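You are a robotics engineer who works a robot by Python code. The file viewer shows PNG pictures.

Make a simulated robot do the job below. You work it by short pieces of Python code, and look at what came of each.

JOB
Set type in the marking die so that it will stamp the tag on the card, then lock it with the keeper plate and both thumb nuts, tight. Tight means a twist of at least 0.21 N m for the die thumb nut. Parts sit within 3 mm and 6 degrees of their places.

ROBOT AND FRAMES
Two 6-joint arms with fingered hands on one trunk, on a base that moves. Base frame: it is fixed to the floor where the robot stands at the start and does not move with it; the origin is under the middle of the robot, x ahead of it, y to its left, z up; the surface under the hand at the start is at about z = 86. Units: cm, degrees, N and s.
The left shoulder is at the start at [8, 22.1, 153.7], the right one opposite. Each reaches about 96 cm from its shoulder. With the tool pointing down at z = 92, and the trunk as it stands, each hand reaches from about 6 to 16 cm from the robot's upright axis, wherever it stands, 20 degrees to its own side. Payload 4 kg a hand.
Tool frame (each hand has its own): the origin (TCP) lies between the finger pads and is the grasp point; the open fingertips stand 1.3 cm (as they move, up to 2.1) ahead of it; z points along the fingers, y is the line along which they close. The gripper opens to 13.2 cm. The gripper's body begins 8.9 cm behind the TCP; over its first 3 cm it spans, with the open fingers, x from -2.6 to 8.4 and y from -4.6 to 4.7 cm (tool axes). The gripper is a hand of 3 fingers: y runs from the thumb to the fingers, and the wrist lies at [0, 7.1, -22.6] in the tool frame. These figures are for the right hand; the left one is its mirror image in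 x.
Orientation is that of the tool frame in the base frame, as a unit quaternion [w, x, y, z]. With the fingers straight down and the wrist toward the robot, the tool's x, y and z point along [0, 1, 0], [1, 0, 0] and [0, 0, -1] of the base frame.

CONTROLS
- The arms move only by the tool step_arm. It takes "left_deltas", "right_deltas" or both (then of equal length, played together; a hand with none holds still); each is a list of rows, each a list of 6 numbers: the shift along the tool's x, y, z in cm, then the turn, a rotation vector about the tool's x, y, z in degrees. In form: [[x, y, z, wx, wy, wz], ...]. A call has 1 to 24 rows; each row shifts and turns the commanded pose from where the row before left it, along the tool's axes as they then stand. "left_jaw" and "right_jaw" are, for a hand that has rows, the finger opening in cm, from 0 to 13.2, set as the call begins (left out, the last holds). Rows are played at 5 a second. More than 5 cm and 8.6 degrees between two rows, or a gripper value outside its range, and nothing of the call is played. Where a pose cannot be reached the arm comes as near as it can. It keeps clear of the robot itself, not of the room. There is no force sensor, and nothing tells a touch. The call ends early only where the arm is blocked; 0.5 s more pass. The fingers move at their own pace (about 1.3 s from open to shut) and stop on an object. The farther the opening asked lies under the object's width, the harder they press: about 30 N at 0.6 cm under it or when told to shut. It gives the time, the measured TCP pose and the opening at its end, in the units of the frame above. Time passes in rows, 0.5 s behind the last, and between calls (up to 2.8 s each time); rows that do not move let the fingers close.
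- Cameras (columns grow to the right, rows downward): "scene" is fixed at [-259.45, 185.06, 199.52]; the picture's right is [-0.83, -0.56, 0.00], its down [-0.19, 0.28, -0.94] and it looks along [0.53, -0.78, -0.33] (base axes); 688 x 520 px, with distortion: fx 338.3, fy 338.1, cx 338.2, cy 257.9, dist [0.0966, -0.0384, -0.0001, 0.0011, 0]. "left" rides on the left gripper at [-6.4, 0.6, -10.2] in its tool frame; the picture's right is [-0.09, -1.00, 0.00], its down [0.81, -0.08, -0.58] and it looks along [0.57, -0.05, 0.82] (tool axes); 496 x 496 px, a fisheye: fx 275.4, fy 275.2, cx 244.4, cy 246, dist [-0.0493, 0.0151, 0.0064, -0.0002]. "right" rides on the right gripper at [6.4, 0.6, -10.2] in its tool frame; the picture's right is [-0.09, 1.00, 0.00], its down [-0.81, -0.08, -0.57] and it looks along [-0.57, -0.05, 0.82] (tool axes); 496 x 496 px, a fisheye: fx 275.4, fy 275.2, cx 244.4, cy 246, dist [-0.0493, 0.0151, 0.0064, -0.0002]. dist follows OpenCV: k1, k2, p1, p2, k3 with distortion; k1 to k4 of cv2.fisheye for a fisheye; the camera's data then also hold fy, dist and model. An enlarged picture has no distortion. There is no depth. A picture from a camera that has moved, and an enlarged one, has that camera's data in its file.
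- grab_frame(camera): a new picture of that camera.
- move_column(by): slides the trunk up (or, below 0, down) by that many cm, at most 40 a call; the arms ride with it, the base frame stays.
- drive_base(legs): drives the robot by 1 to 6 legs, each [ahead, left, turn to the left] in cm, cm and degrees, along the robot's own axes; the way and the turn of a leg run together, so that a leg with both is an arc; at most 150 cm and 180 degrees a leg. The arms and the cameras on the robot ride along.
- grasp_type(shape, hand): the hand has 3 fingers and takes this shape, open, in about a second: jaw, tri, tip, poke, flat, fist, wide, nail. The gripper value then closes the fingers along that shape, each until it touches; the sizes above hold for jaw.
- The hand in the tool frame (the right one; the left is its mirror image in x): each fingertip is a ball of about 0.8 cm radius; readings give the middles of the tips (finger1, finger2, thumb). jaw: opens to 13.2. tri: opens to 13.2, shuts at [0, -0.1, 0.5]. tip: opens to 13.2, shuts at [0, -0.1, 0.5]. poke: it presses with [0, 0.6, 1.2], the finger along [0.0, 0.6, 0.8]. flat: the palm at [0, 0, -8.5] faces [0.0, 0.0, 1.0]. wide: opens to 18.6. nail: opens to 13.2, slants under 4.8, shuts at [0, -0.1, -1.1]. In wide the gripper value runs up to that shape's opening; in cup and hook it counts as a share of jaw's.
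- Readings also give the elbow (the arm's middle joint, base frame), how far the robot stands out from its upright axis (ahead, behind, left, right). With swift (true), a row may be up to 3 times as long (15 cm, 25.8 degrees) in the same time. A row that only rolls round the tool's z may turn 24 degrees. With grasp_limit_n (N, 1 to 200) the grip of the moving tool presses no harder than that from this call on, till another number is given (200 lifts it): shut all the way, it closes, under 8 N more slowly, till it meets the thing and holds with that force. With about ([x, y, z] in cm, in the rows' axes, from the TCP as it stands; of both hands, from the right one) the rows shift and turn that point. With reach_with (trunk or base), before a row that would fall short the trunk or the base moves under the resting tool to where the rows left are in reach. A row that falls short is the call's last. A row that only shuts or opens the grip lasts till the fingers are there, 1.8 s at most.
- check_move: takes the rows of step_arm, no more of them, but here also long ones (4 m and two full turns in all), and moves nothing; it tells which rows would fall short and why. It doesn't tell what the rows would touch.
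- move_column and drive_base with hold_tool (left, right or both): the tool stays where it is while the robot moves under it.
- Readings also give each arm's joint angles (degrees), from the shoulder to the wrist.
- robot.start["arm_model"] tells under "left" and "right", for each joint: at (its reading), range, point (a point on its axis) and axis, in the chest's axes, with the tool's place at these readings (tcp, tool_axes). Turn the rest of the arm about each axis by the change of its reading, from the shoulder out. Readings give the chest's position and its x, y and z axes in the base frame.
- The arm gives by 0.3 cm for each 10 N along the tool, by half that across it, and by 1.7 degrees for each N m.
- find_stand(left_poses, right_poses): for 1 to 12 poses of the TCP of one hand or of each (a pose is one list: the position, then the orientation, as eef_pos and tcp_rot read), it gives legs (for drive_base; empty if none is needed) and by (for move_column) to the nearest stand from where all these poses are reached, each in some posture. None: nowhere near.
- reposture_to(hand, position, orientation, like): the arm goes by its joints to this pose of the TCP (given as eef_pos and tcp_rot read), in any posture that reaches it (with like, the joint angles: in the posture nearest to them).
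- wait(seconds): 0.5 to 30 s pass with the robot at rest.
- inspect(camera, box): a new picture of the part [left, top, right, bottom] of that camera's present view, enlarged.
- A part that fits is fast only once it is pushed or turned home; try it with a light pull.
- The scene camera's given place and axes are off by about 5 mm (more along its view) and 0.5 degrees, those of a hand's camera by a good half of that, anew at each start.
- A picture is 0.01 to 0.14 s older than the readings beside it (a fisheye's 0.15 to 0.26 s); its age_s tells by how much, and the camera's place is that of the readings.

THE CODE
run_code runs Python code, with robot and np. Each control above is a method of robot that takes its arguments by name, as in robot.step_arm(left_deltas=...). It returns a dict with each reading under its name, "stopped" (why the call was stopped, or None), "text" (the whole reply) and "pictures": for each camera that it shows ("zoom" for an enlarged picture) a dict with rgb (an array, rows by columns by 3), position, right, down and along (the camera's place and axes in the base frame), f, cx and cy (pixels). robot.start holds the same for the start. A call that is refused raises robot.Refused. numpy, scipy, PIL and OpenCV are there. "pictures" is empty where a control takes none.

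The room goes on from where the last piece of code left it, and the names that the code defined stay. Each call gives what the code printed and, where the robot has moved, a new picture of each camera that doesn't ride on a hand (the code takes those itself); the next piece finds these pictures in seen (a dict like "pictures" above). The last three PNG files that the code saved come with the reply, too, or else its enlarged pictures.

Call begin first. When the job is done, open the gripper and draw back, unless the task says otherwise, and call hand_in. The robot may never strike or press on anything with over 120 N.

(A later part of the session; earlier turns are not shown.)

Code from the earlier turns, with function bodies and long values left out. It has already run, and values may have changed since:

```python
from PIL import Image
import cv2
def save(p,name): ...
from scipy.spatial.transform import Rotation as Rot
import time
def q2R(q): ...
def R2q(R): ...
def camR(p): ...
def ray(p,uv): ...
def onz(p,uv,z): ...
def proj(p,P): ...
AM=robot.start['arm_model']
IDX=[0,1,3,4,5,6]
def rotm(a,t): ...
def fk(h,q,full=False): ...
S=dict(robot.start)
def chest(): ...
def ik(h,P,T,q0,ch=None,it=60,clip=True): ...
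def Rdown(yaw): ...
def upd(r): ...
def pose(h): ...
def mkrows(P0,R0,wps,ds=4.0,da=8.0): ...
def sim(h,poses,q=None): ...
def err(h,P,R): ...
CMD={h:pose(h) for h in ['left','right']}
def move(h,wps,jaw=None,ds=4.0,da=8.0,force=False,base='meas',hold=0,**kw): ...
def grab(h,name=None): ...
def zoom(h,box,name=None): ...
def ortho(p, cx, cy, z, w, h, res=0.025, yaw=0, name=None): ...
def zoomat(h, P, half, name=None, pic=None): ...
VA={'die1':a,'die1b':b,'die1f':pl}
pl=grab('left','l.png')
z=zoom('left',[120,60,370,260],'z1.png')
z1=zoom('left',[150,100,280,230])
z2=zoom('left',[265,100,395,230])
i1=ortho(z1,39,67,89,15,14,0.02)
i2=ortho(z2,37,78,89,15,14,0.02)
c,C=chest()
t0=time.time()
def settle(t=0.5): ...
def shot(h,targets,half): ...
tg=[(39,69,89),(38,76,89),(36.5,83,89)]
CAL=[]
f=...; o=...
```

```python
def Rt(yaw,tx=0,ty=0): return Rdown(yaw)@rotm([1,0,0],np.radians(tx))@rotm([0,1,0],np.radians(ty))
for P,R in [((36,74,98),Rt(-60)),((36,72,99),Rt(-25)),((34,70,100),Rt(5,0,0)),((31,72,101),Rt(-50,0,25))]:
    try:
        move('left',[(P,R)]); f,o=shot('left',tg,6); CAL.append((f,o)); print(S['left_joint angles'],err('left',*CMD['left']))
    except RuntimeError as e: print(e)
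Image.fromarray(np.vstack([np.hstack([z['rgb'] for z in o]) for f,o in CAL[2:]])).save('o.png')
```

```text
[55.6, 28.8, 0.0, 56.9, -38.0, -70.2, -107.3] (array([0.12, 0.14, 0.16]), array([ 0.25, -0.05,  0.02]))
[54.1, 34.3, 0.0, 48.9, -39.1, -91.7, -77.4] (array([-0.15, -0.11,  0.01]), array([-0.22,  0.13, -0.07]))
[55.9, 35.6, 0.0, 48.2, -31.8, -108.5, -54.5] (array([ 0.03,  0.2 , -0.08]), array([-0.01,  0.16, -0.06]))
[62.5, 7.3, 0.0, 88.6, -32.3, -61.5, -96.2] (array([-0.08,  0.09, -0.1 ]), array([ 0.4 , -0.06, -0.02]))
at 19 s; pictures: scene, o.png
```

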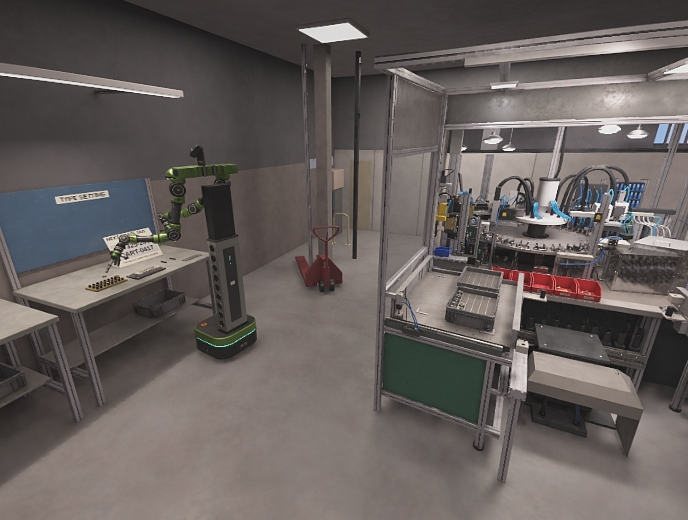

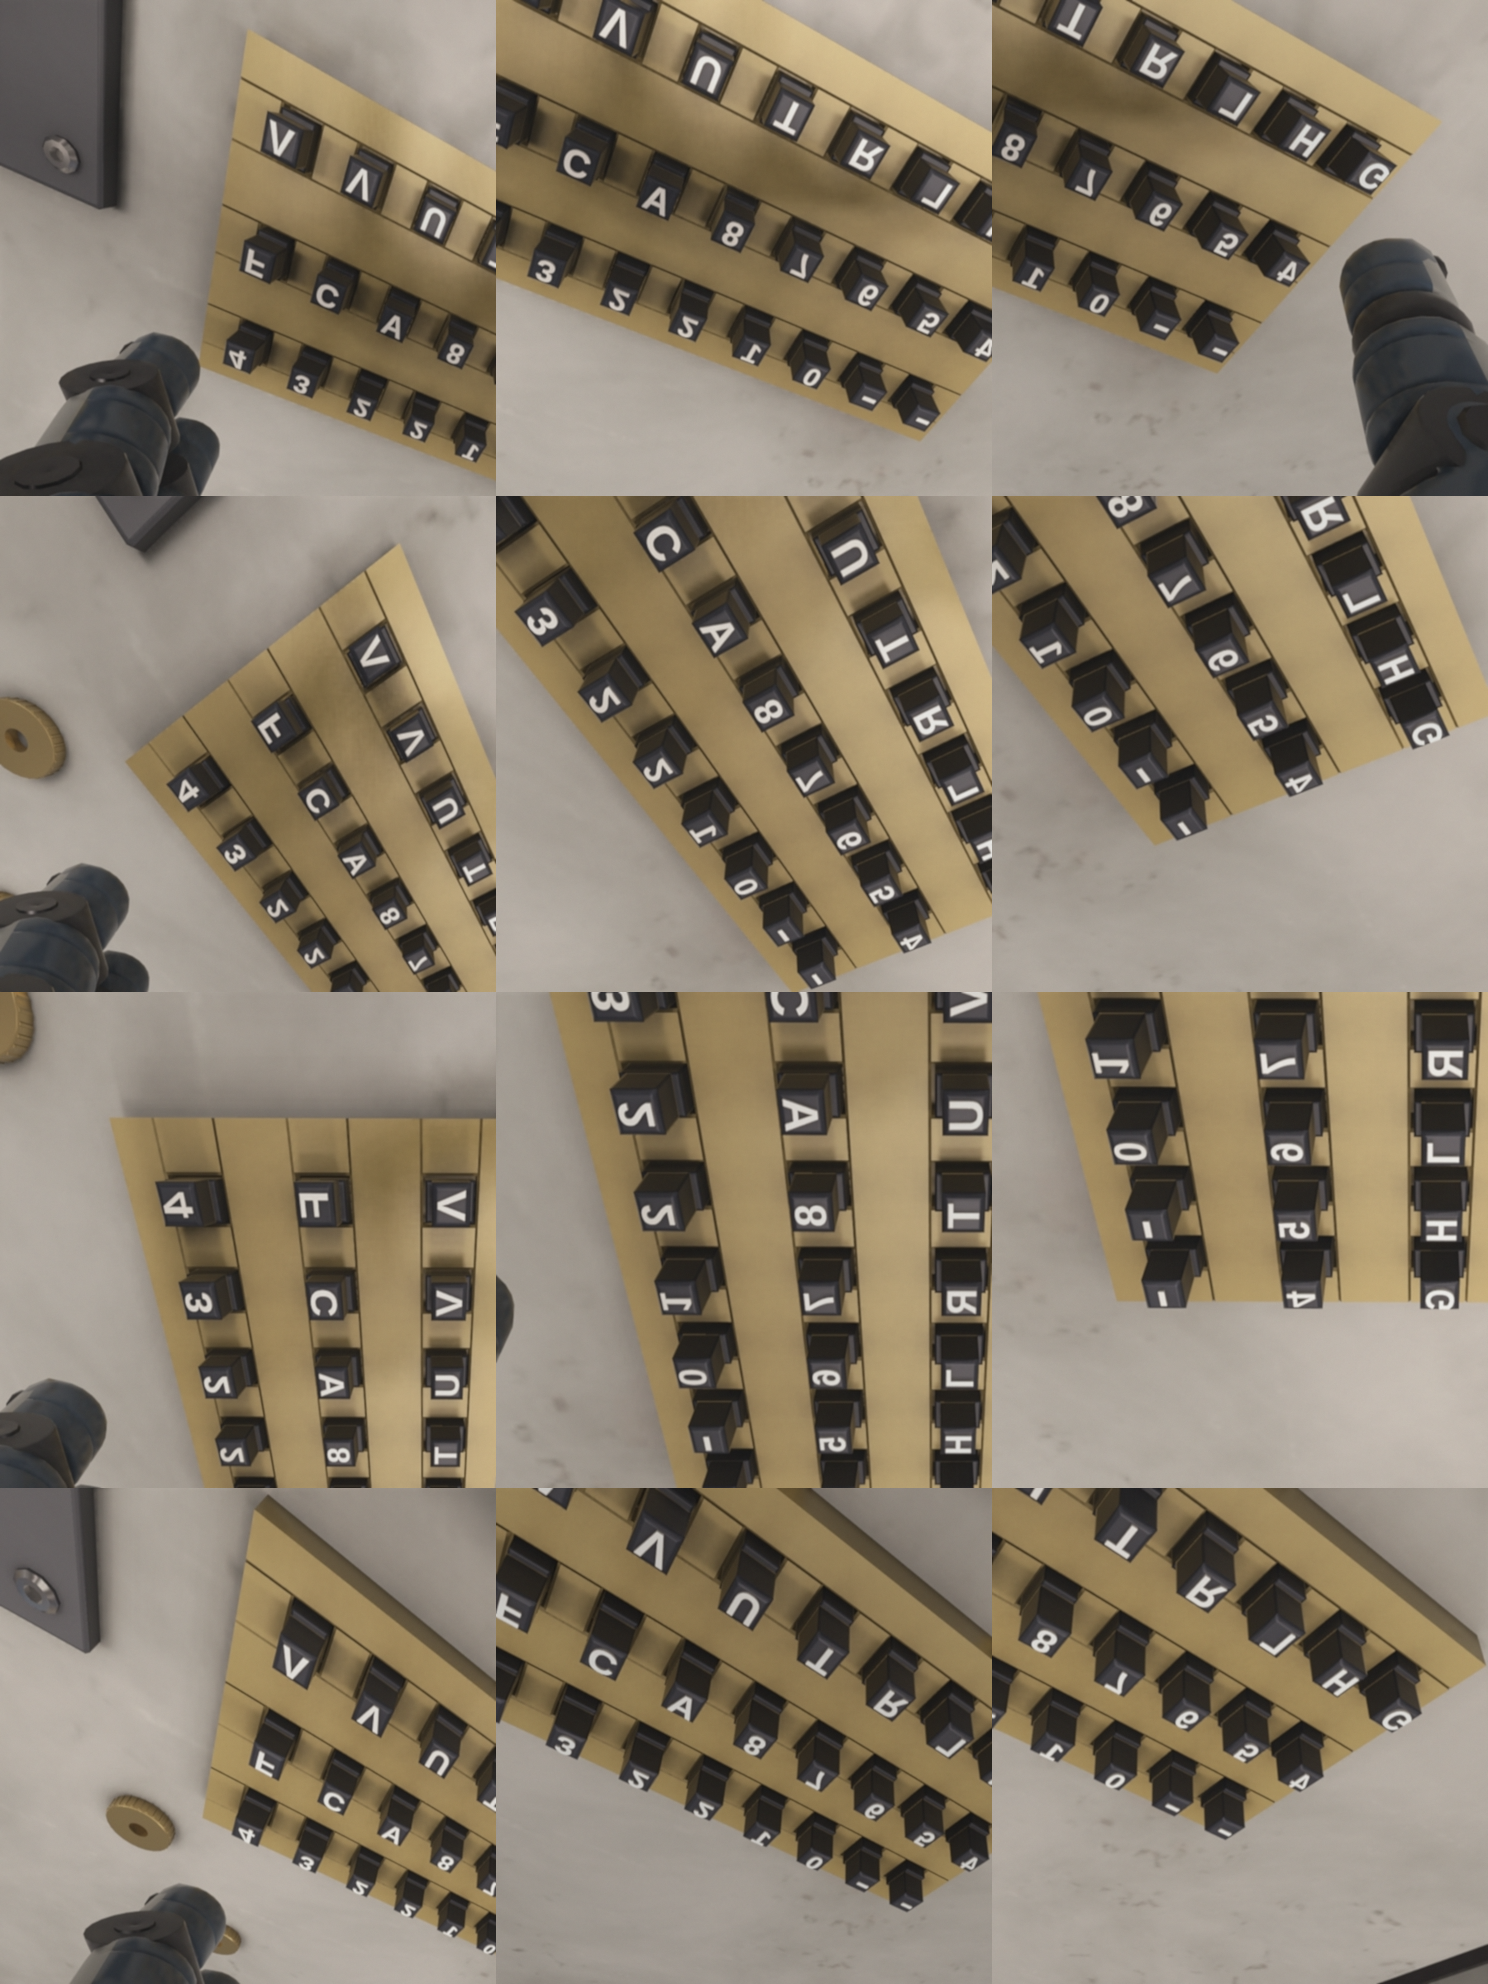

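```python
from scipy import ndimage as ndi
from scipy.optimize import least_squares
def blobs(p):
    im=p['rgb'].astype(float); g=im[...,2]  # blue channel: white glyph vs. gold/black
    mn=im.min(2); m=(mn>135)
    lab,n=ndi.label(m,np.ones((3,3))); out=[]
    for i,sl in enumerate(ndi.find_objects(lab),1):
        mm=(lab==i); A=mm.sum()
        if A<25 or A>1500: continue
        if sl[0].start<4 or sl[1].start<4 or sl[0].stop>492 or sl[1].stop>492: continue
        ring=ndi.binary_dilation(mm,iterations=4)&~ndi.binary_dilation(mm,iterations=2)
        if np.percentile(im.max(2)[ring],90)>125: continue
        d=ndi.binary_dilation(mm,iterations=2); lo=np.median(mn[ring]); hi=np.percentile(mn[mm],80)
        w=np.clip((mn-lo)/(hi-lo)*1.5-0.25,0,1)*d
        v,u=np.nonzero(w); ww=w[v,u]
        r=np.c_[(u-p['cx'])/p['f'],(v-p['cy'])/p['f'],np.ones(len(u))]@camR(p).T
        ww=ww/np.abs(r[:,2])**3
        xy=r[:,:2]/-r[:,2:3]; c=(xy*ww[:,None]).sum(0)/ww.sum()
        dd=camR(p).T@np.r_[c,-1]; out.append([p['cx']+p['f']*dd[0]/dd[2],p['cy']+p['f']*dd[1]/dd[2]])
    return np.array(out).reshape(-1,2)
for f,o in CAL:
    for z in o: z['bl']=blobs(z)
print([[len(z['bl']) for z in o] for f,o in CAL])
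from scipy.spatial import cKDTree
for zz in np.arange(88,90.6,0.25):
    pts=[np.vstack([onz(z,z['bl'],zz) for z in o if len(z['bl'])])[:,:2] for f,o in CAL]
    T=cKDTree(pts[1]); print(zz,[round(float(np.median(T.query(p)[0])),2) for p in pts])
```

```text
[[7, 8, 9], [12, 16, 9], [7, 12, 10], [12, 15, 8], [12, 15, 9], [2, 3, 1]]
88.0 [0.55, 0.0, 0.39, 0.17, 0.24, 0.92]
88.25 [0.48, 0.0, 0.33, 0.15, 0.24, 0.74]
88.5 [0.42, 0.0, 0.28, 0.15, 0.27, 0.57]
88.75 [0.35, 0.0, 0.22, 0.18, 0.31, 0.4]
89.0 [0.29, 0.0, 0.17, 0.23, 0.37, 0.23]
89.25 [0.24, 0.0, 0.12, 0.28, 0.44, 0.12]
89.5 [0.21, 0.0, 0.07, 0.34, 0.51, 0.23]
89.75 [0.2, 0.0, 0.05, 0.4, 0.59, 0.4]
90.0 [0.22, 0.0, 0.07, 0.46, 0.67, 0.58]
90.25 [0.27, 0.0, 0.11, 0.52, 0.75, 0.76]
90.5 [0.32, 0.0, 0.17, 0.58, 0.83, 0.94]
at 19 s; pictures: none, as the robot has not moved
```

```python
zz=89.3
pts=np.vstack([onz(z,z['bl'],zz) for z in CAL[1][1]])[:,:2]
YAW=10.
def uvw(yaw): c,s=np.cos(np.radians(yaw)),np.sin(np.radians(yaw)); return np.array([c,s]),np.array([-s,c])
ea,eb=uvw(YAW)
print(np.round(np.sort(pts@ea),2)); print(np.round(np.sort(pts@eb),2))
```

```text
[44.79 44.79 44.79 44.83 44.83 44.85 44.9  44.9  44.93 44.93 49.08 49.08 49.09 49.1  49.1  49.1  49.1  49.11 49.14 49.14 49.18 49.19 49.19 53.35
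 53.35 53.35 53.36 53.37 53.37 53.37 53.37 53.37 53.38 53.38 53.38 53.41 53.42]
[58.54 58.62 58.67 61.44 61.48 61.53 61.53 64.34 64.34 64.35 64.35 64.36 64.36 67.2  67.2  67.21 67.21 67.22 67.22 70.01 70.02 70.07 70.08 70.08
 70.09 72.92 72.92 72.93 73.07 73.07 75.78 75.79 75.79 75.8  78.63 78.65 78.66]
at 19 s; pictures: none, as the robot has not moved
```

```python
# index: row 0 = far, col 0 = leftmost
G0=np.array([[*(ea*(53.37-4.27*r)+eb*(78.65-2.865*c)),89.3] for r in range(3) for c in range(8)])
obs=[]
T=cKDTree(G0[:,:2])
for vi,(f,o) in enumerate(CAL):
    for z in o:
        if not len(z['bl']): continue
        d,i=T.query(onz(z,z['bl'],89.3)[:,:2])
        for k in range(len(d)):
            if d[k]<0.95:
                u=z['bl'][k]; obs.append((vi,i[k],(u[0]-z['cx'])/z['f'],(u[1]-z['cy'])/z['f']))
obs=np.array(obs); print(len(obs))
def orth(R): U,_,V=np.linalg.svd(R); return U@V
f=CAL[0][0]
CT0=np.array([-6.4,0.6,-10.2]); 
print([np.round(f['R'].T@(f['position']-f['P']),3) for f,o in CAL])
CT0=np.mean([f['R'].T@(f['position']-f['P']) for f,o in CAL],0); CR0=orth(np.mean([f['R'].T@camR(f) for f,o in CAL],0)); print(CT0,CR0)
NV=len(CAL)
def resid(x,sp=0.05,sr=0.1,ret=False):
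    ct=CT0+x[:3]; cr=CR0@Rot.from_rotvec(np.radians(x[3:6])).as_matrix()
    dv=x[6:6+6*NV].reshape(NV,6); G=x[6+6*NV:].reshape(24,3); out=[]
    for v in range(NV):
        f=CAL[v][0]; R=Rot.from_rotvec(np.radians(dv[v,3:])).as_matrix()@orth(f['R']); P=f['P']+dv[v,:3]
        o=obs[obs[:,0]==v]; c=(G[o[:,1].astype(int)]-(P+R@ct))@(R@cr)
        out.append(((c[:,:2]/c[:,2:]-o[:,2:])/np.sqrt(1+(o[:,2:]**2).sum(1))[:,None]).ravel()/0.0005)
    if ret: return out
    return np.r_[np.concatenate(out),(dv[:,:3]/sp).ravel(),(dv[:,3:]/sr).ravel(),x[:3]/0.3,x[3:6]/0.3,(G[:,2]-G[:,2].mean())/0.01]
x0=np.r_[np.zeros(6+6*NV),G0.ravel()]
sol=least_squares(resid,x0,loss='soft_l1'); x=sol.x
print('mount',x[:6]); print(np.round(x[6:6+6*NV].reshape(NV,6),3)); G=x[6+6*NV:].reshape(24,3); print(G[:,2].mean())
print([round(float(np.std(o)),2) for o in resid(x,ret=True)])
print((G[:,:2]@ea).reshape(3,8)); print((G[:,:2]@eb).reshape(3,8))
cov=np.linalg.inv(sol.jac.T@sol.jac); print(np.sqrt(np.diag(cov))[:6], np.sqrt(np.diag(cov))[-3:])
```

```text
166
[array([ -6.26,   0.55, -10.19]), array([ -6.42,   0.5 , -10.1 ]), array([ -6.41,   0.42, -10.24]), array([ -6.27,   0.42, -10.08]), array([-6.25,  0.7 , -9.84]), array([ -6.35,   0.41, -10.05])]
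[ -6.33   0.5  -10.09] [[-0.09  0.81  0.57]
 [-1.   -0.08 -0.05]
 [ 0.   -0.58  0.82]]
mount [ 0.21  0.12  0.03 -0.11 -0.33  0.19]
[[ 0.04 -0.06  0.1  -0.02 -0.04  0.01]
 [ 0.01  0.03  0.02 -0.   -0.02 -0.1 ]
 [-0.14 -0.03  0.03 -0.1   0.04 -0.03]
 [-0.02  0.14 -0.11  0.04  0.03 -0.01]
 [ 0.05 -0.01 -0.12  0.   -0.01 -0.01]
 [-0.    0.01  0.   -0.01 -0.    0.14]]
89.39290565144087
[0.24, 0.26, 0.26, 0.22, 0.26, 0.2]
[[53.72 53.71 53.7  53.73 53.66 53.64 53.65 53.63]
 [49.48 49.46 49.43 49.53 49.42 49.45 49.41 49.46]
 [45.19 45.19 45.28 45.2  45.28 45.13 45.17 45.1 ]]
[[78.32 75.48 72.65 69.83 66.98 64.14 61.33 58.48]
 [78.31 75.5  72.66 69.84 66.99 64.15 61.26 58.38]
 [78.36 75.52 72.83 69.8  67.01 64.17 61.33 58.48]]
[0.07 0.06 0.19 0.08 0.21 0.27] [0.06 0.06 0.14]
at 19 s; pictures: none, as the robot has not moved
```

```python
CT0=np.array([-6.4,0.6,-10.2])
def campose(f):
    R=orth(camR(f))@CR0.T; return np.array(f['position'])-R@CT0,R
for f,o in CAL:
    f['Pr'],f['Rr']=f['P'],f['R']; f['P'],f['R']=campose(f)
    print(f['P']-f['Pr'],np.degrees(Rot.from_matrix(f['R']@f['Rr'].T).as_rotvec()),o[0]['position']-f['position'])
sol=least_squares(resid,x0,loss='soft_l1'); x=sol.x
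print('mount',x[:6]); print(np.round(x[6:6+6*NV].reshape(NV,6),3)); G=x[6+6*NV:].reshape(24,3); print(G[:,2].mean(),sol.cost)
for i in range(4):
    settle(); print(S['left_eef_pos'],S['left_tcp_rot'],grab('left')['position'],S['left_joint angles'])
```

```text
[ 0.15  0.08 -0.  ] [ 0.1  -0.03  0.07] [0. 0. 0.]
[-0.02  0.08 -0.1 ] [-0.02 -0.01 -0.15] [0. 0. 0.]
[-0.11  0.13  0.03] [-0.1   0.06  0.01] [0. 0. 0.]
[-0.09  0.19 -0.12] [-0.01 -0.06 -0.06] [0. 0. 0.]
[ 0.07  0.14 -0.36] [-0.06  0.11 -0.05] [0. 0. 0.]
[-0.04  0.23 -0.1 ] [-0.05 -0.18  0.12] [0. 0. 0.]
mount [ 0.3   0.07  0.14 -0.14 -0.29  0.07]
[[-0.05 -0.02 -0.01 -0.04  0.05 -0.08]
 [ 0.02  0.1   0.04  0.04 -0.01  0.02]
 [-0.02 -0.02 -0.06 -0.01  0.01 -0.06]
 [ 0.04  0.1  -0.07  0.05  0.06  0.02]
 [-0.04 -0.02  0.16  0.04 -0.06  0.02]
 [ 0.04 -0.04  0.01 -0.02 -0.03  0.02]]
89.47982183566803 20.628861150957544
[30.92, 72.09, 100.89] [-0.077, 0.917, 0.333, 0.205] [ 23.51  65.3  107.26] [62.5, 7.3, 0.0, 88.6, -32.3, -61.5, -96.2]
[30.91, 72.09, 100.9] [-0.077, 0.917, 0.333, 0.205] [ 23.51  65.3  107.26] [62.5, 7.3, 0.0, 88.6, -32.3, -61.5, -96.2]
[30.91, 72.09, 100.9] [-0.077, 0.917, 0.333, 0.205] [ 23.51  65.3  107.27] [62.5, 7.3, 0.0, 88.6, -32.3, -61.5, -96.2]
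[30.91, 72.09, 100.9] [-0.077, 0.917, 0.333, 0.205] [ 23.51  65.3  107.27] [62.5, 7.3, 0.0, 88.6, -32.3, -61.5, -96.2]
at 22 s; pictures: scene
```

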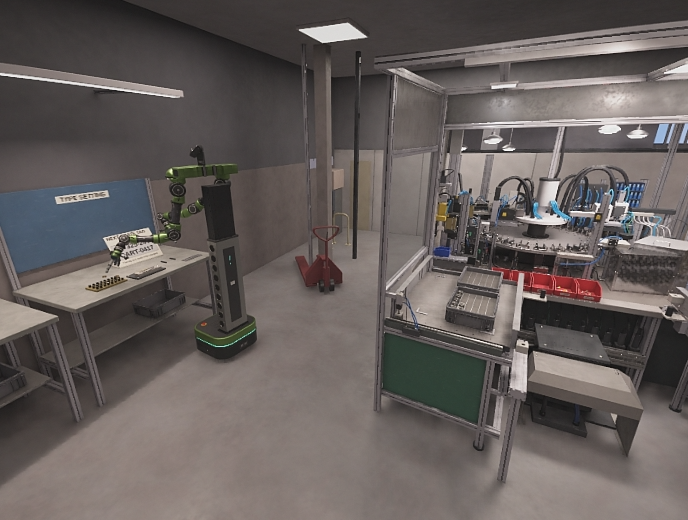

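```python
move('left',[((34,70,100),Rt(-60))])
ims=[]
for sh in ['tip','nail','tri']:
    r=upd(robot.grasp_type(shape=sh,hand='left')); print(sh,S['left_finger_gap'],S['left_fingertips'])
    row=[]
    for j in [3.0,1.3]:
        r=upd(robot.step_arm(left_deltas=[[0]*6]*3,left_jaw=j)); settle(1.0); print('  ',j,S['left_finger_gap'],S['left_fingertips'],S['left_eef_pos'])
        row.append(grab('left')['rgb'])
    ims.append(np.vstack(row))
Image.fromarray(np.hstack(ims)).save('o.png')
```

```text
tip 13.17 [[-1.26, 7.41, 0.51], [1.29, 7.42, 0.47], [0.02, -7.49, 0.35]]
   3.0 2.91 [[-1.17, 2.29, 0.48], [1.2, 2.33, 0.46], [0.05, -2.51, 0.47]] [34.01, 69.88, 100.06]
   1.3 1.25 [[-1.23, 1.36, 0.49], [1.14, 1.43, 0.49], [-0.02, -1.55, 0.36]] [34.01, 69.88, 100.06]
nail 13.17 [[-1.18, 7.13, 0.61], [1.16, 7.1, 0.64], [-0.02, -7.45, 0.51]]
   3.0 3.02 [[-1.18, 2.33, -1.13], [1.21, 2.23, -1.04], [-0.03, -2.4, -1.21]] [34.01, 69.88, 100.06]
   1.3 1.34 [[-1.18, 1.5, -1.09], [1.27, 1.41, -1.06], [0.01, -1.56, -1.16]] [34.01, 69.88, 100.06]
tri 13.1 [[-1.25, 7.25, 0.59], [1.18, 7.16, 0.63], [0.04, -7.4, 0.49]]
   3.0 2.94 [[-1.18, 2.3, 0.55], [1.25, 2.33, 0.53], [0.02, -2.43, 0.36]] [34.01, 69.88, 100.06]
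   1.3 1.46 [[-1.18, 1.46, 0.53], [1.19, 1.36, 0.52], [-0.04, -1.6, 0.47]] [34.01, 69.88, 100.06]
at 43 s; pictures: scene, o.png
```

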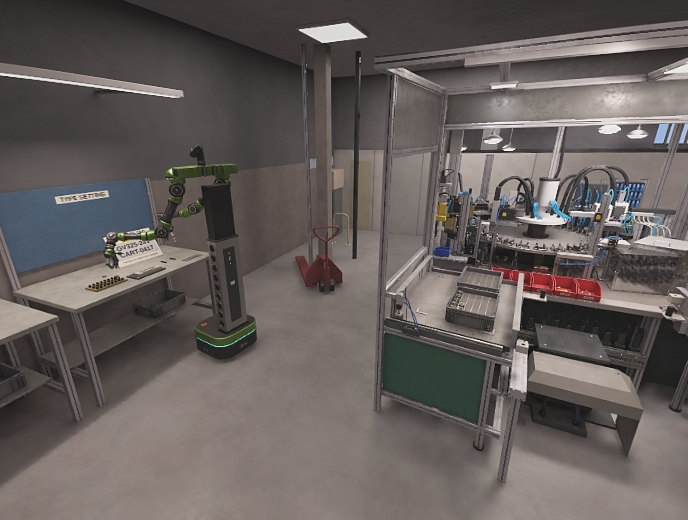

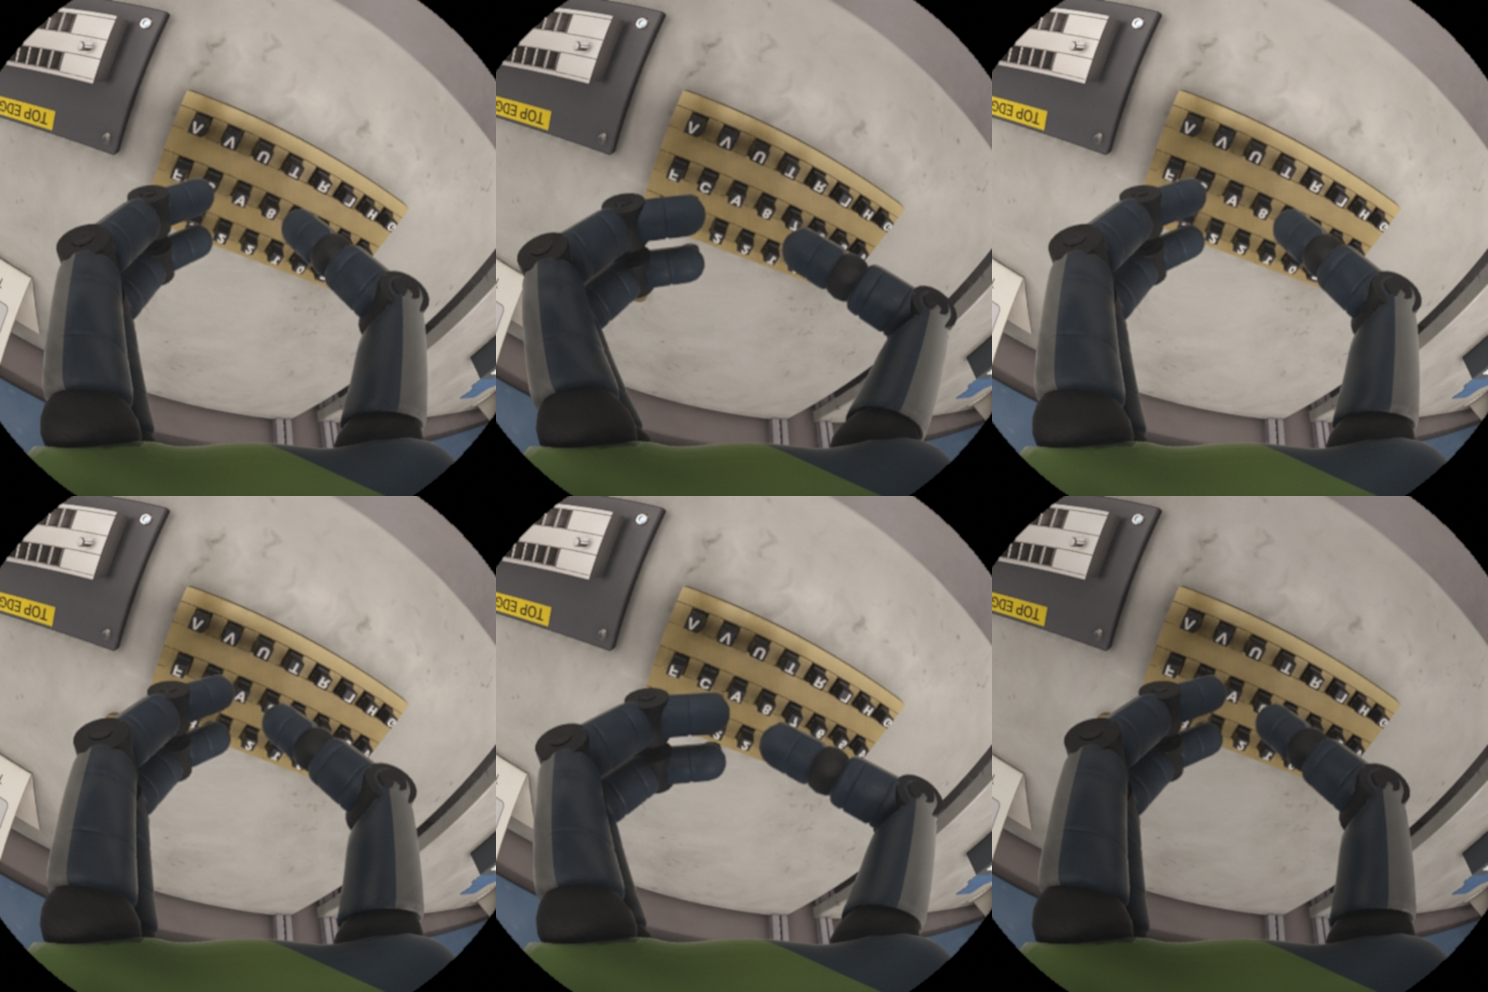

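```python
r=upd(robot.grasp_type(shape='tip',hand='left'))
CT=CT0+x[:3]; CR=CR0@Rot.from_rotvec(np.radians(x[3:6])).as_matrix(); print(CT,CR)
GW=G.copy()
def setcam(p,P,R):
    p['P']=P;p['R']=R; p['position']=P+R@CT; M=R@CR; p['right'],p['down'],p['along']=M.T
def est(f):
    Pc,Rc=campose(f); Pr,Rr=pose('left')
    return (Pc+Pr)/2,orth(Rc+orth(Rr))
def locate_case(zs,P,R,use=None,gate=0.6):
    O=[];idx=np.arange(24) if use is None else np.array(use); T=cKDTree(GW[idx,:2])
    for z in zs:
        setcam(z,P,R); b=blobs(z)
        if not len(b): continue
        d,i=T.query(onz(z,b,GW[0,2])[:,:2])
        for k in range(len(d)):
            if d[k]<gate: O.append((idx[i[k]],(b[k,0]-z['cx'])/z['f'],(b[k,1]-z['cy'])/z['f']))
    O=np.array(O)
    def rs(x):
        R2=Rot.from_rotvec(np.radians(x[3:])).as_matrix()@R; c=(GW[O[:,0].astype(int)]-(P+x[:3]+R2@CT))@(R2@CR)
        return np.r_[((c[:,:2]/c[:,2:]-O[:,1:])/np.sqrt(1+(O[:,1:]**2).sum(1))[:,None]).ravel()/0.0004,x[:3]/0.1,x[3:]/0.1]
    s=least_squares(rs,np.zeros(6),loss='cauchy'); P2=P+s.x[:3]; R2=Rot.from_rotvec(np.radians(s.x[3:])).as_matrix()@R
    return P2,R2,len(O),float(np.median(np.abs(s.fun[:-6]))),s.x
def caseview(tg,extra):
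    settle(); f=grab('left'); P,R=est(f)
    zs=[zoomat('left',T,5,pic=f) for T in tg]; ex=[zoomat('left',T,h,pic=f) for T,h in extra]
    P,R,n,e,dx=locate_case(zs,P,R); print('loc',n,round(e,2),dx)
    for z in zs+ex+[f]: setcam(z,P,R)
    return f,zs,ex
Vp=GW[23]; print(Vp)
PV=[]
for P,R in [(Vp+[6.6,1.1,5.5],Rt(-80)),(Vp+[0,0,6],Rt(-80,0,30)),(Vp+[0,-1,6],Rt(-10,0,25))]:
    try:
        move('left',[(P,R)]); PV.append(caseview([GW[13],GW[10]],[(Vp-[0,0,1],1.8)])); print(PV[-1][0]['position'])
    except RuntimeError as e: print(e)
Image.fromarray(np.hstack([cv2.resize(v[2][0]['rgb'],None,fx=1.3,fy=1.3,interpolation=cv2.INTER_CUBIC) for v in PV])).save('o.png')
```

```text
[ -6.1    0.67 -10.06] [[-0.09  0.81  0.58]
 [-1.   -0.07 -0.05]
 [ 0.   -0.58  0.82]]
[34.29 65.56 89.48]
loc 22 0.2 [ 0.05  0.04 -0.11 -0.04 -0.07 -0.02]
[ 35.28  64.87 104.84]
Traceback (most recent call last):
  File "code18", line 34, in <module>
    move('left',[(P,R)]); PV.append(caseview([GW[13],GW[10]],[(Vp-[0,0,1],1.8)])); print(PV[-1][0]['position'])
                                    ~~~~~~~~^^^^^^^^^^^^^^^^^^^^^^^^^^^^^^^^^^^^
  File "code18", line 27, in caseview
    P,R,n,e,dx=locate_case(zs,P,R); print('loc',n,round(e,2),dx)
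               ~~~~~~~~~~~^^^^^^^^
  File "code18", line 22, in locate_case
    s=least_squares(rs,np.zeros(6),loss='cauchy'); P2=P+s.x[:3]; R2=Rot.from_rotvec(np.radians(s.x[3:])).as_matrix()@R
  File "code18", line 20, in rs
    R2=Rot.from_rotvec(np.radians(x[3:])).as_matrix()@R; c=(GW[O[:,0].astype(int)]-(P+x[:3]+R2@CT))@(R2@CR)
                                                               ~^^^^^
IndexError: too many indices for array: array is 1-dimensional, but 2 were indexed
at 47 s; pictures: scene, 106_zoom.png, 107_zoom.png, 108_zoom.png
```

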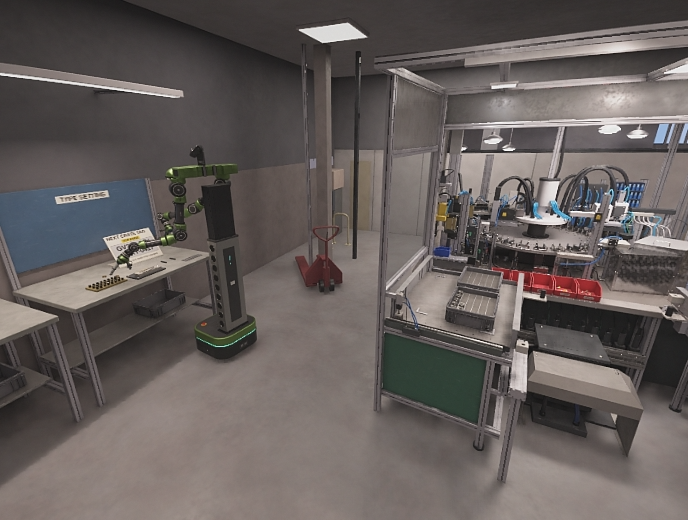

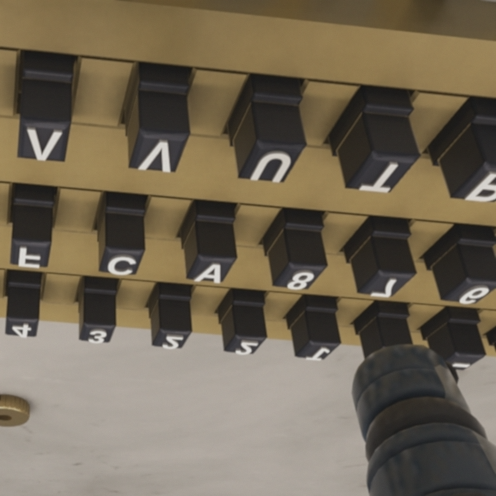

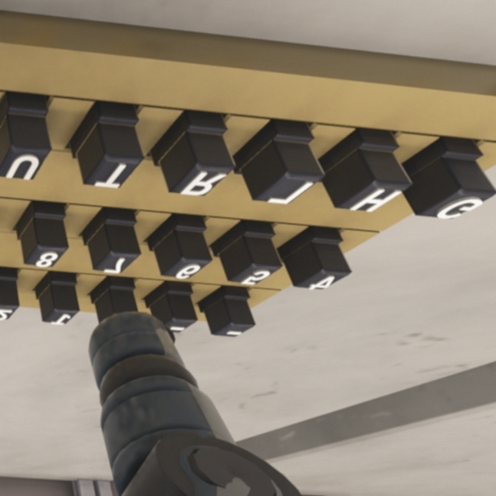

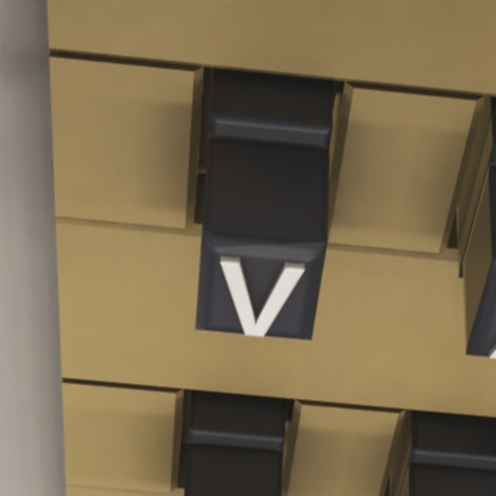

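```python
def blobs(p,amax=2500):
    im=p['rgb'].astype(float); mn=im.min(2); m=(mn>145)
    lab,n=ndi.label(m,np.ones((3,3))); out=[]; H,W=mn.shape
    for i,sl in enumerate(ndi.find_objects(lab),1):
        if sl[0].start<5 or sl[1].start<5 or sl[0].stop>H-5 or sl[1].stop>W-5: continue
        s2=(slice(sl[0].start-5,sl[0].stop+5),slice(sl[1].start-5,sl[1].stop+5))
        mm=(lab[s2]==i); A=mm.sum(); g=mn[s2]
        if A<25 or A>amax: continue
        d=ndi.binary_dilation(mm,iterations=2); ring=ndi.binary_dilation(mm,iterations=4)&~d
        if np.percentile(g[ring],90)>125 or np.median(g[ring])>95: continue
        lo=np.median(g[ring]); hi=np.percentile(g[mm],80)
        w=np.clip((g-lo)/(hi-lo)*2-0.6,0,1)*d
        v,u=np.nonzero(w); ww=w[v,u]; v=v+s2[0].start; u=u+s2[1].start
        r=np.c_[(u-p['cx'])/p['f'],(v-p['cy'])/p['f'],np.ones(len(u))]@camR(p).T
        if r[:,2].max()>-0.05: continue
        ww=ww/np.abs(r[:,2])**3
        xy=r[:,:2]/-r[:,2:3]; c=(xy*ww[:,None]).sum(0)/ww.sum()
        dd=camR(p).T@np.r_[c,-1]; out.append([p['cx']+p['f']*dd[0]/dd[2],p['cy']+p['f']*dd[1]/dd[2]])
    return np.array(out).reshape(-1,2)
PV.append(caseview([GW[13],GW[10]],[(Vp-[0,0,1],1.8)]))
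move('left',[(Vp+[0,-1,8],Rt(-50,0,25)),(Vp+[0,-1,6],Rt(0,0,25))]); PV.append(caseview([GW[13],GW[10]],[(Vp-[0,0,1],1.8)]))
for v in PV: print(v[0]['position'],v[2][0]['f'])
for i,v in enumerate(PV): Image.fromarray(cv2.resize(v[2][0]['rgb'],None,fx=2,fy=2,interpolation=cv2.INTER_CUBIC)).save('p%d.png'%i)
```

```text
loc 19 0.28 [ 0.15  0.07 -0.11  0.01  0.04  0.04]
loc 31 0.27 [ 0.02  0.05 -0.07  0.05  0.09  0.03]
[ 35.28  64.87 104.84] 1031.0
[ 24.16  63.22 101.11] 1446.4
[ 35.03  55.12 101.78] 1795.3
at 51 s; pictures: scene, p0.png, p1.png, p2.png
```

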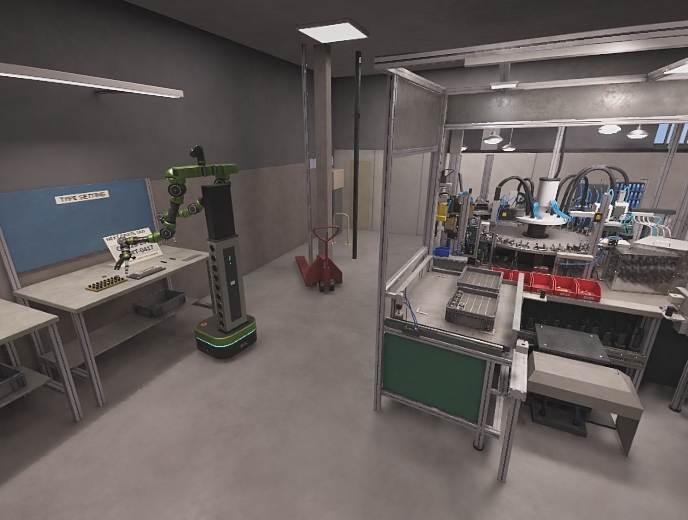

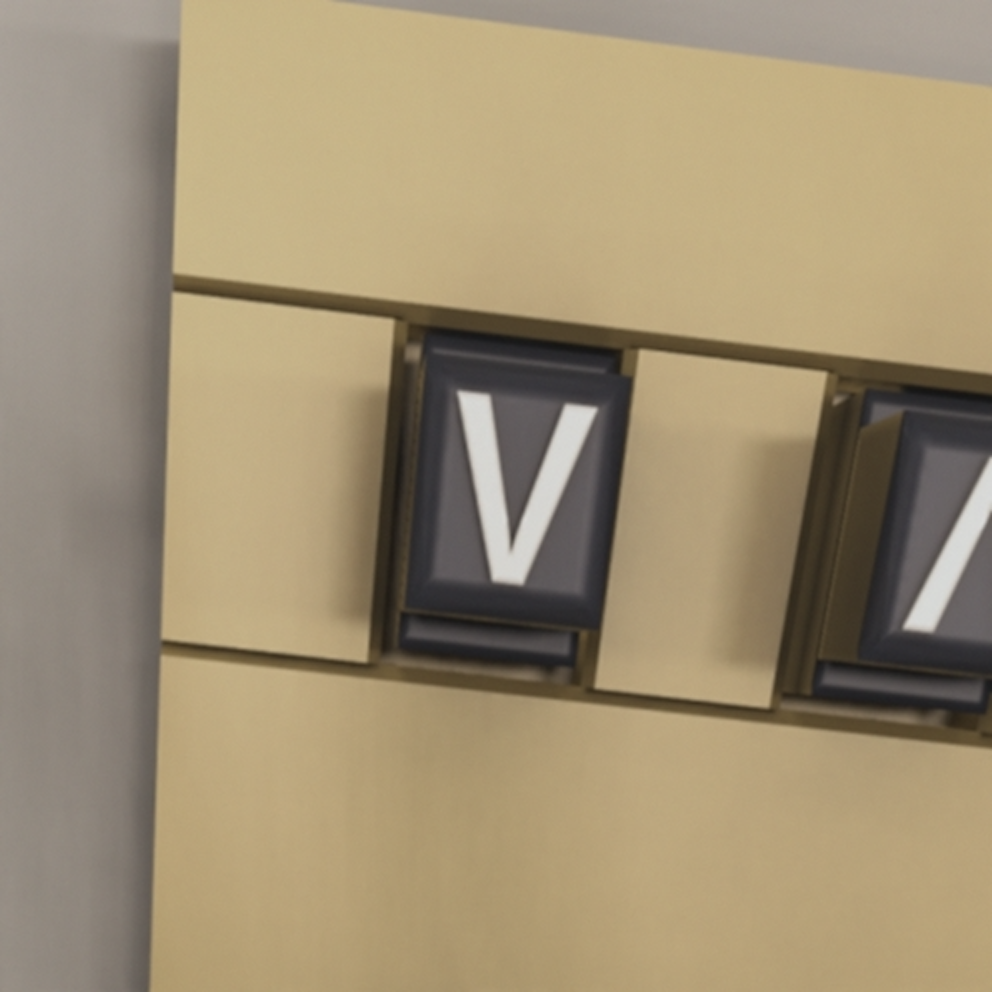

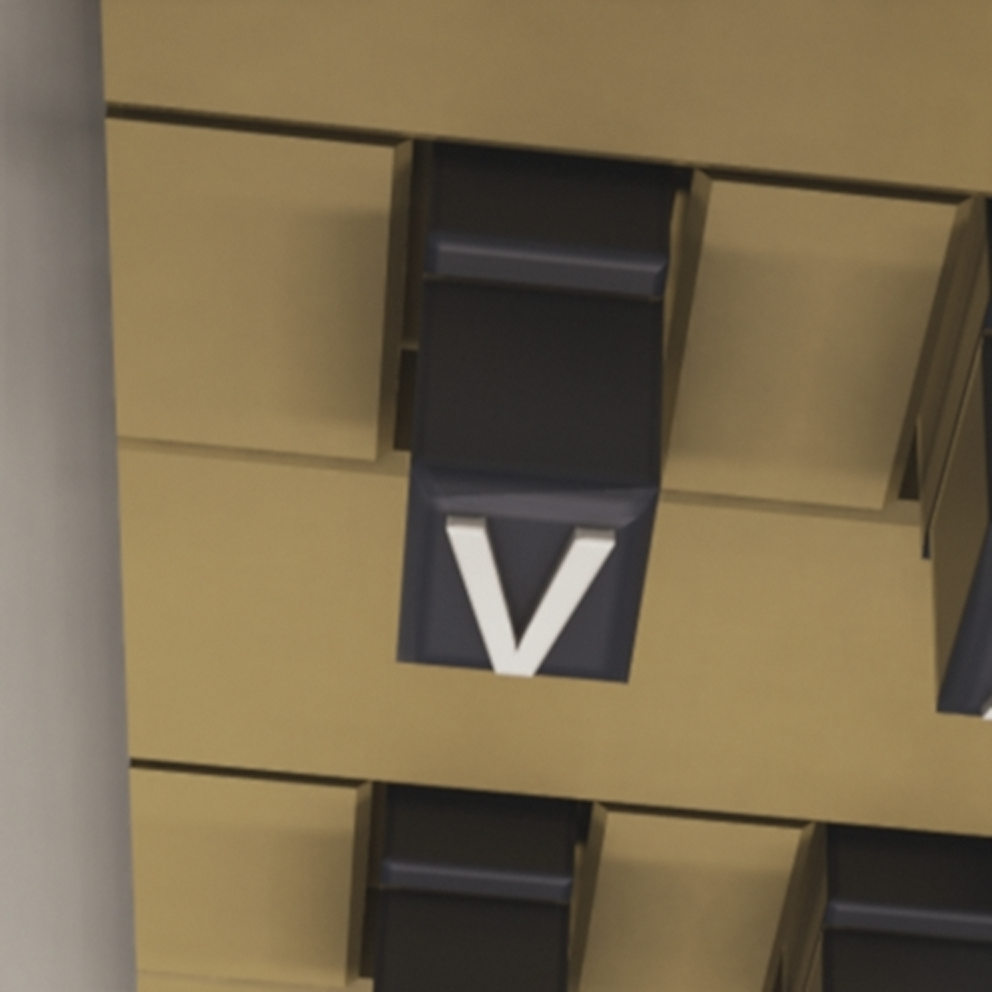

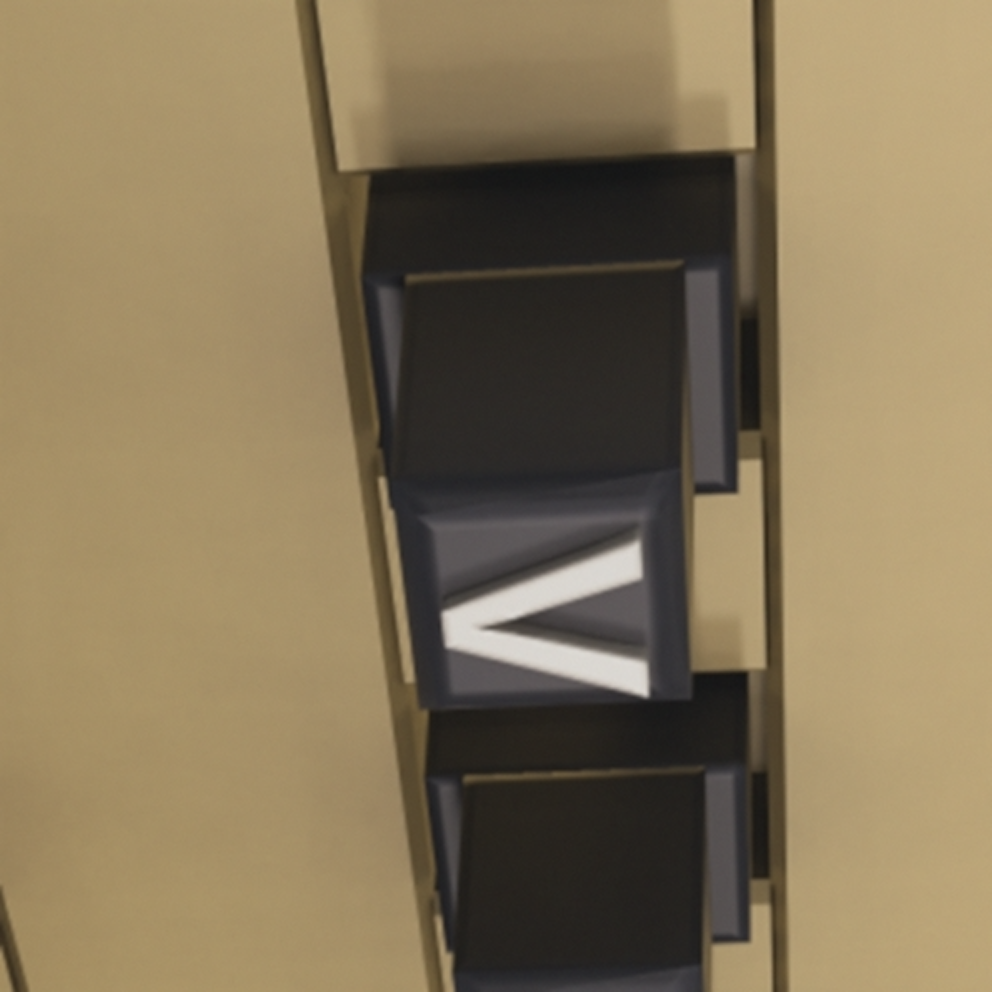

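```python
def tri(views):
    A=np.zeros((3,3));b=np.zeros(3); L=[]
    for p,uv in views:
        d=ray(p,uv)[0]; M=np.eye(3)-np.outer(d,d); A+=M; b+=M@p['position']; L.append((M,p['position']))
    X=np.linalg.solve(A,b); return X,max(np.linalg.norm(M@(X-o)) for M,o in L)
def ab(X): X=np.array(X); return np.r_[X[:2]@ea,X[:2]@eb,X[2]]
Z=[v[2][0] for v in PV]
h=lambda u,v:((u-0.5)/2,(v-0.5)/2)
pts={'stemtop near,right':[(0,424,362),(1,411,465),(2,682,468)],
 'stemtop far,right':[(0,404,608),(1,397,661),(2,392,480)],
 'stemtop far,left':[(0,600,630),(1,628,683),(2,421,709)],
 'stemtop near,left':[(0,632,377),(1,661,488),(2,692,699)],
 'glyph near right':[(0,457,391),(1,447,528),(2,641,540)],
 'glyph near left':[(0,599,406),(1,615,542),(2,648,697)],
 'foottop near right':[(0,426,332),(1,429,232),(2,733,257)],
 'foottop near left':[(0,621,351),(1,669,250),(2,738,492)],
 'foottop far right':[(0,400,648),(2,364,275)],
 'case a':[(0,393,319),(1,394,147),(2,755,148)],
 'case b':[(0,368,662),(1,375,459),(2,340,171)],
 'case c':[(0,595,688),(1,662,490),(2,379,477)],
 'case d':[(0,638,350),(1,711,179),(2,763,459)]}
for k,l in pts.items():
    X,e=tri([(Z[i],h(u,v)) for i,u,v in l]); print(k,ab(X)-[*ab(Vp)[:2],0],round(e,3))
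```

```text
stemtop near,right [-0.54 -0.59 89.28] 0.029
stemtop far,right [ 0.64 -0.6  89.28] 0.007
stemtop far,left [ 0.64  0.61 89.29] 0.007
stemtop near,left [-0.56  0.61 89.29] 0.007
glyph near right [-0.39 -0.4  89.49] 0.007
glyph near left [-0.39  0.42 89.48] 0.005
foottop near right [-0.78 -0.59 87.93] 0.003
foottop near left [-0.78  0.62 87.92] 0.025
foottop far right [ 0.84 -0.58 87.9 ] 0.008
case a [-0.87 -0.79 87.48] 0.008
case b [ 0.94 -0.79 87.48] 0.006
case c [ 0.94  0.8  87.49] 0.008
case d [-0.87  0.8  87.48] 0.011
at 51 s; pictures: none, as the robot has not moved
```

```python
DV=[]
def dieview(tg):
    settle(); f=grab('left'); P,R=est(f)
    zs=[zoomat('left',T,h,pic=f) for T,h in tg]
    for z in zs+[f]: setcam(z,P,R)
    return f,zs
print(onz(VA['die1'],[[353,206],[141,229],[345,307],[157,326],[387,255],[105,283]],89))
Dc=np.array([37.5,44,89.]); tg=[(Dc,9),(Dc+[-0.8,5,0],4),(Dc+[0.8,-5,0],4)]
for P,R in [(Dc+[6,1,8],Rt(-80)),(Dc+[0,0,9],Rt(-80,0,20)),(Dc+[0,0,9],Rt(-30,0,15)),(Dc+[0,0,8],Rt(-120))]:
    try:
        move('left',[(pose('left')[0]+[0,0,2],pose('left')[1]),(P,R)]); DV.append(dieview(tg)); print(DV[-1][0]['position'])
    except RuntimeError as e: print(e)
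Image.fromarray(np.vstack([np.hstack([z['rgb'] for z in o]) for f,o in DV])).save('o.png')
```

```text
[[29.7  51.31 89.  ]
 [32.03 38.03 89.  ]
 [34.79 52.46 89.  ]
 [37.3  38.75 89.  ]
 [31.72 54.35 89.  ]
 [35.07 35.26 89.  ]]
[ 37.58  43.29 106.92]
[ 28.46  41.87 105.38]
[ 33.78  36.47 106.07]
[ 31.91  46.58 107.07]
at 62 s; pictures: scene, o.png
```

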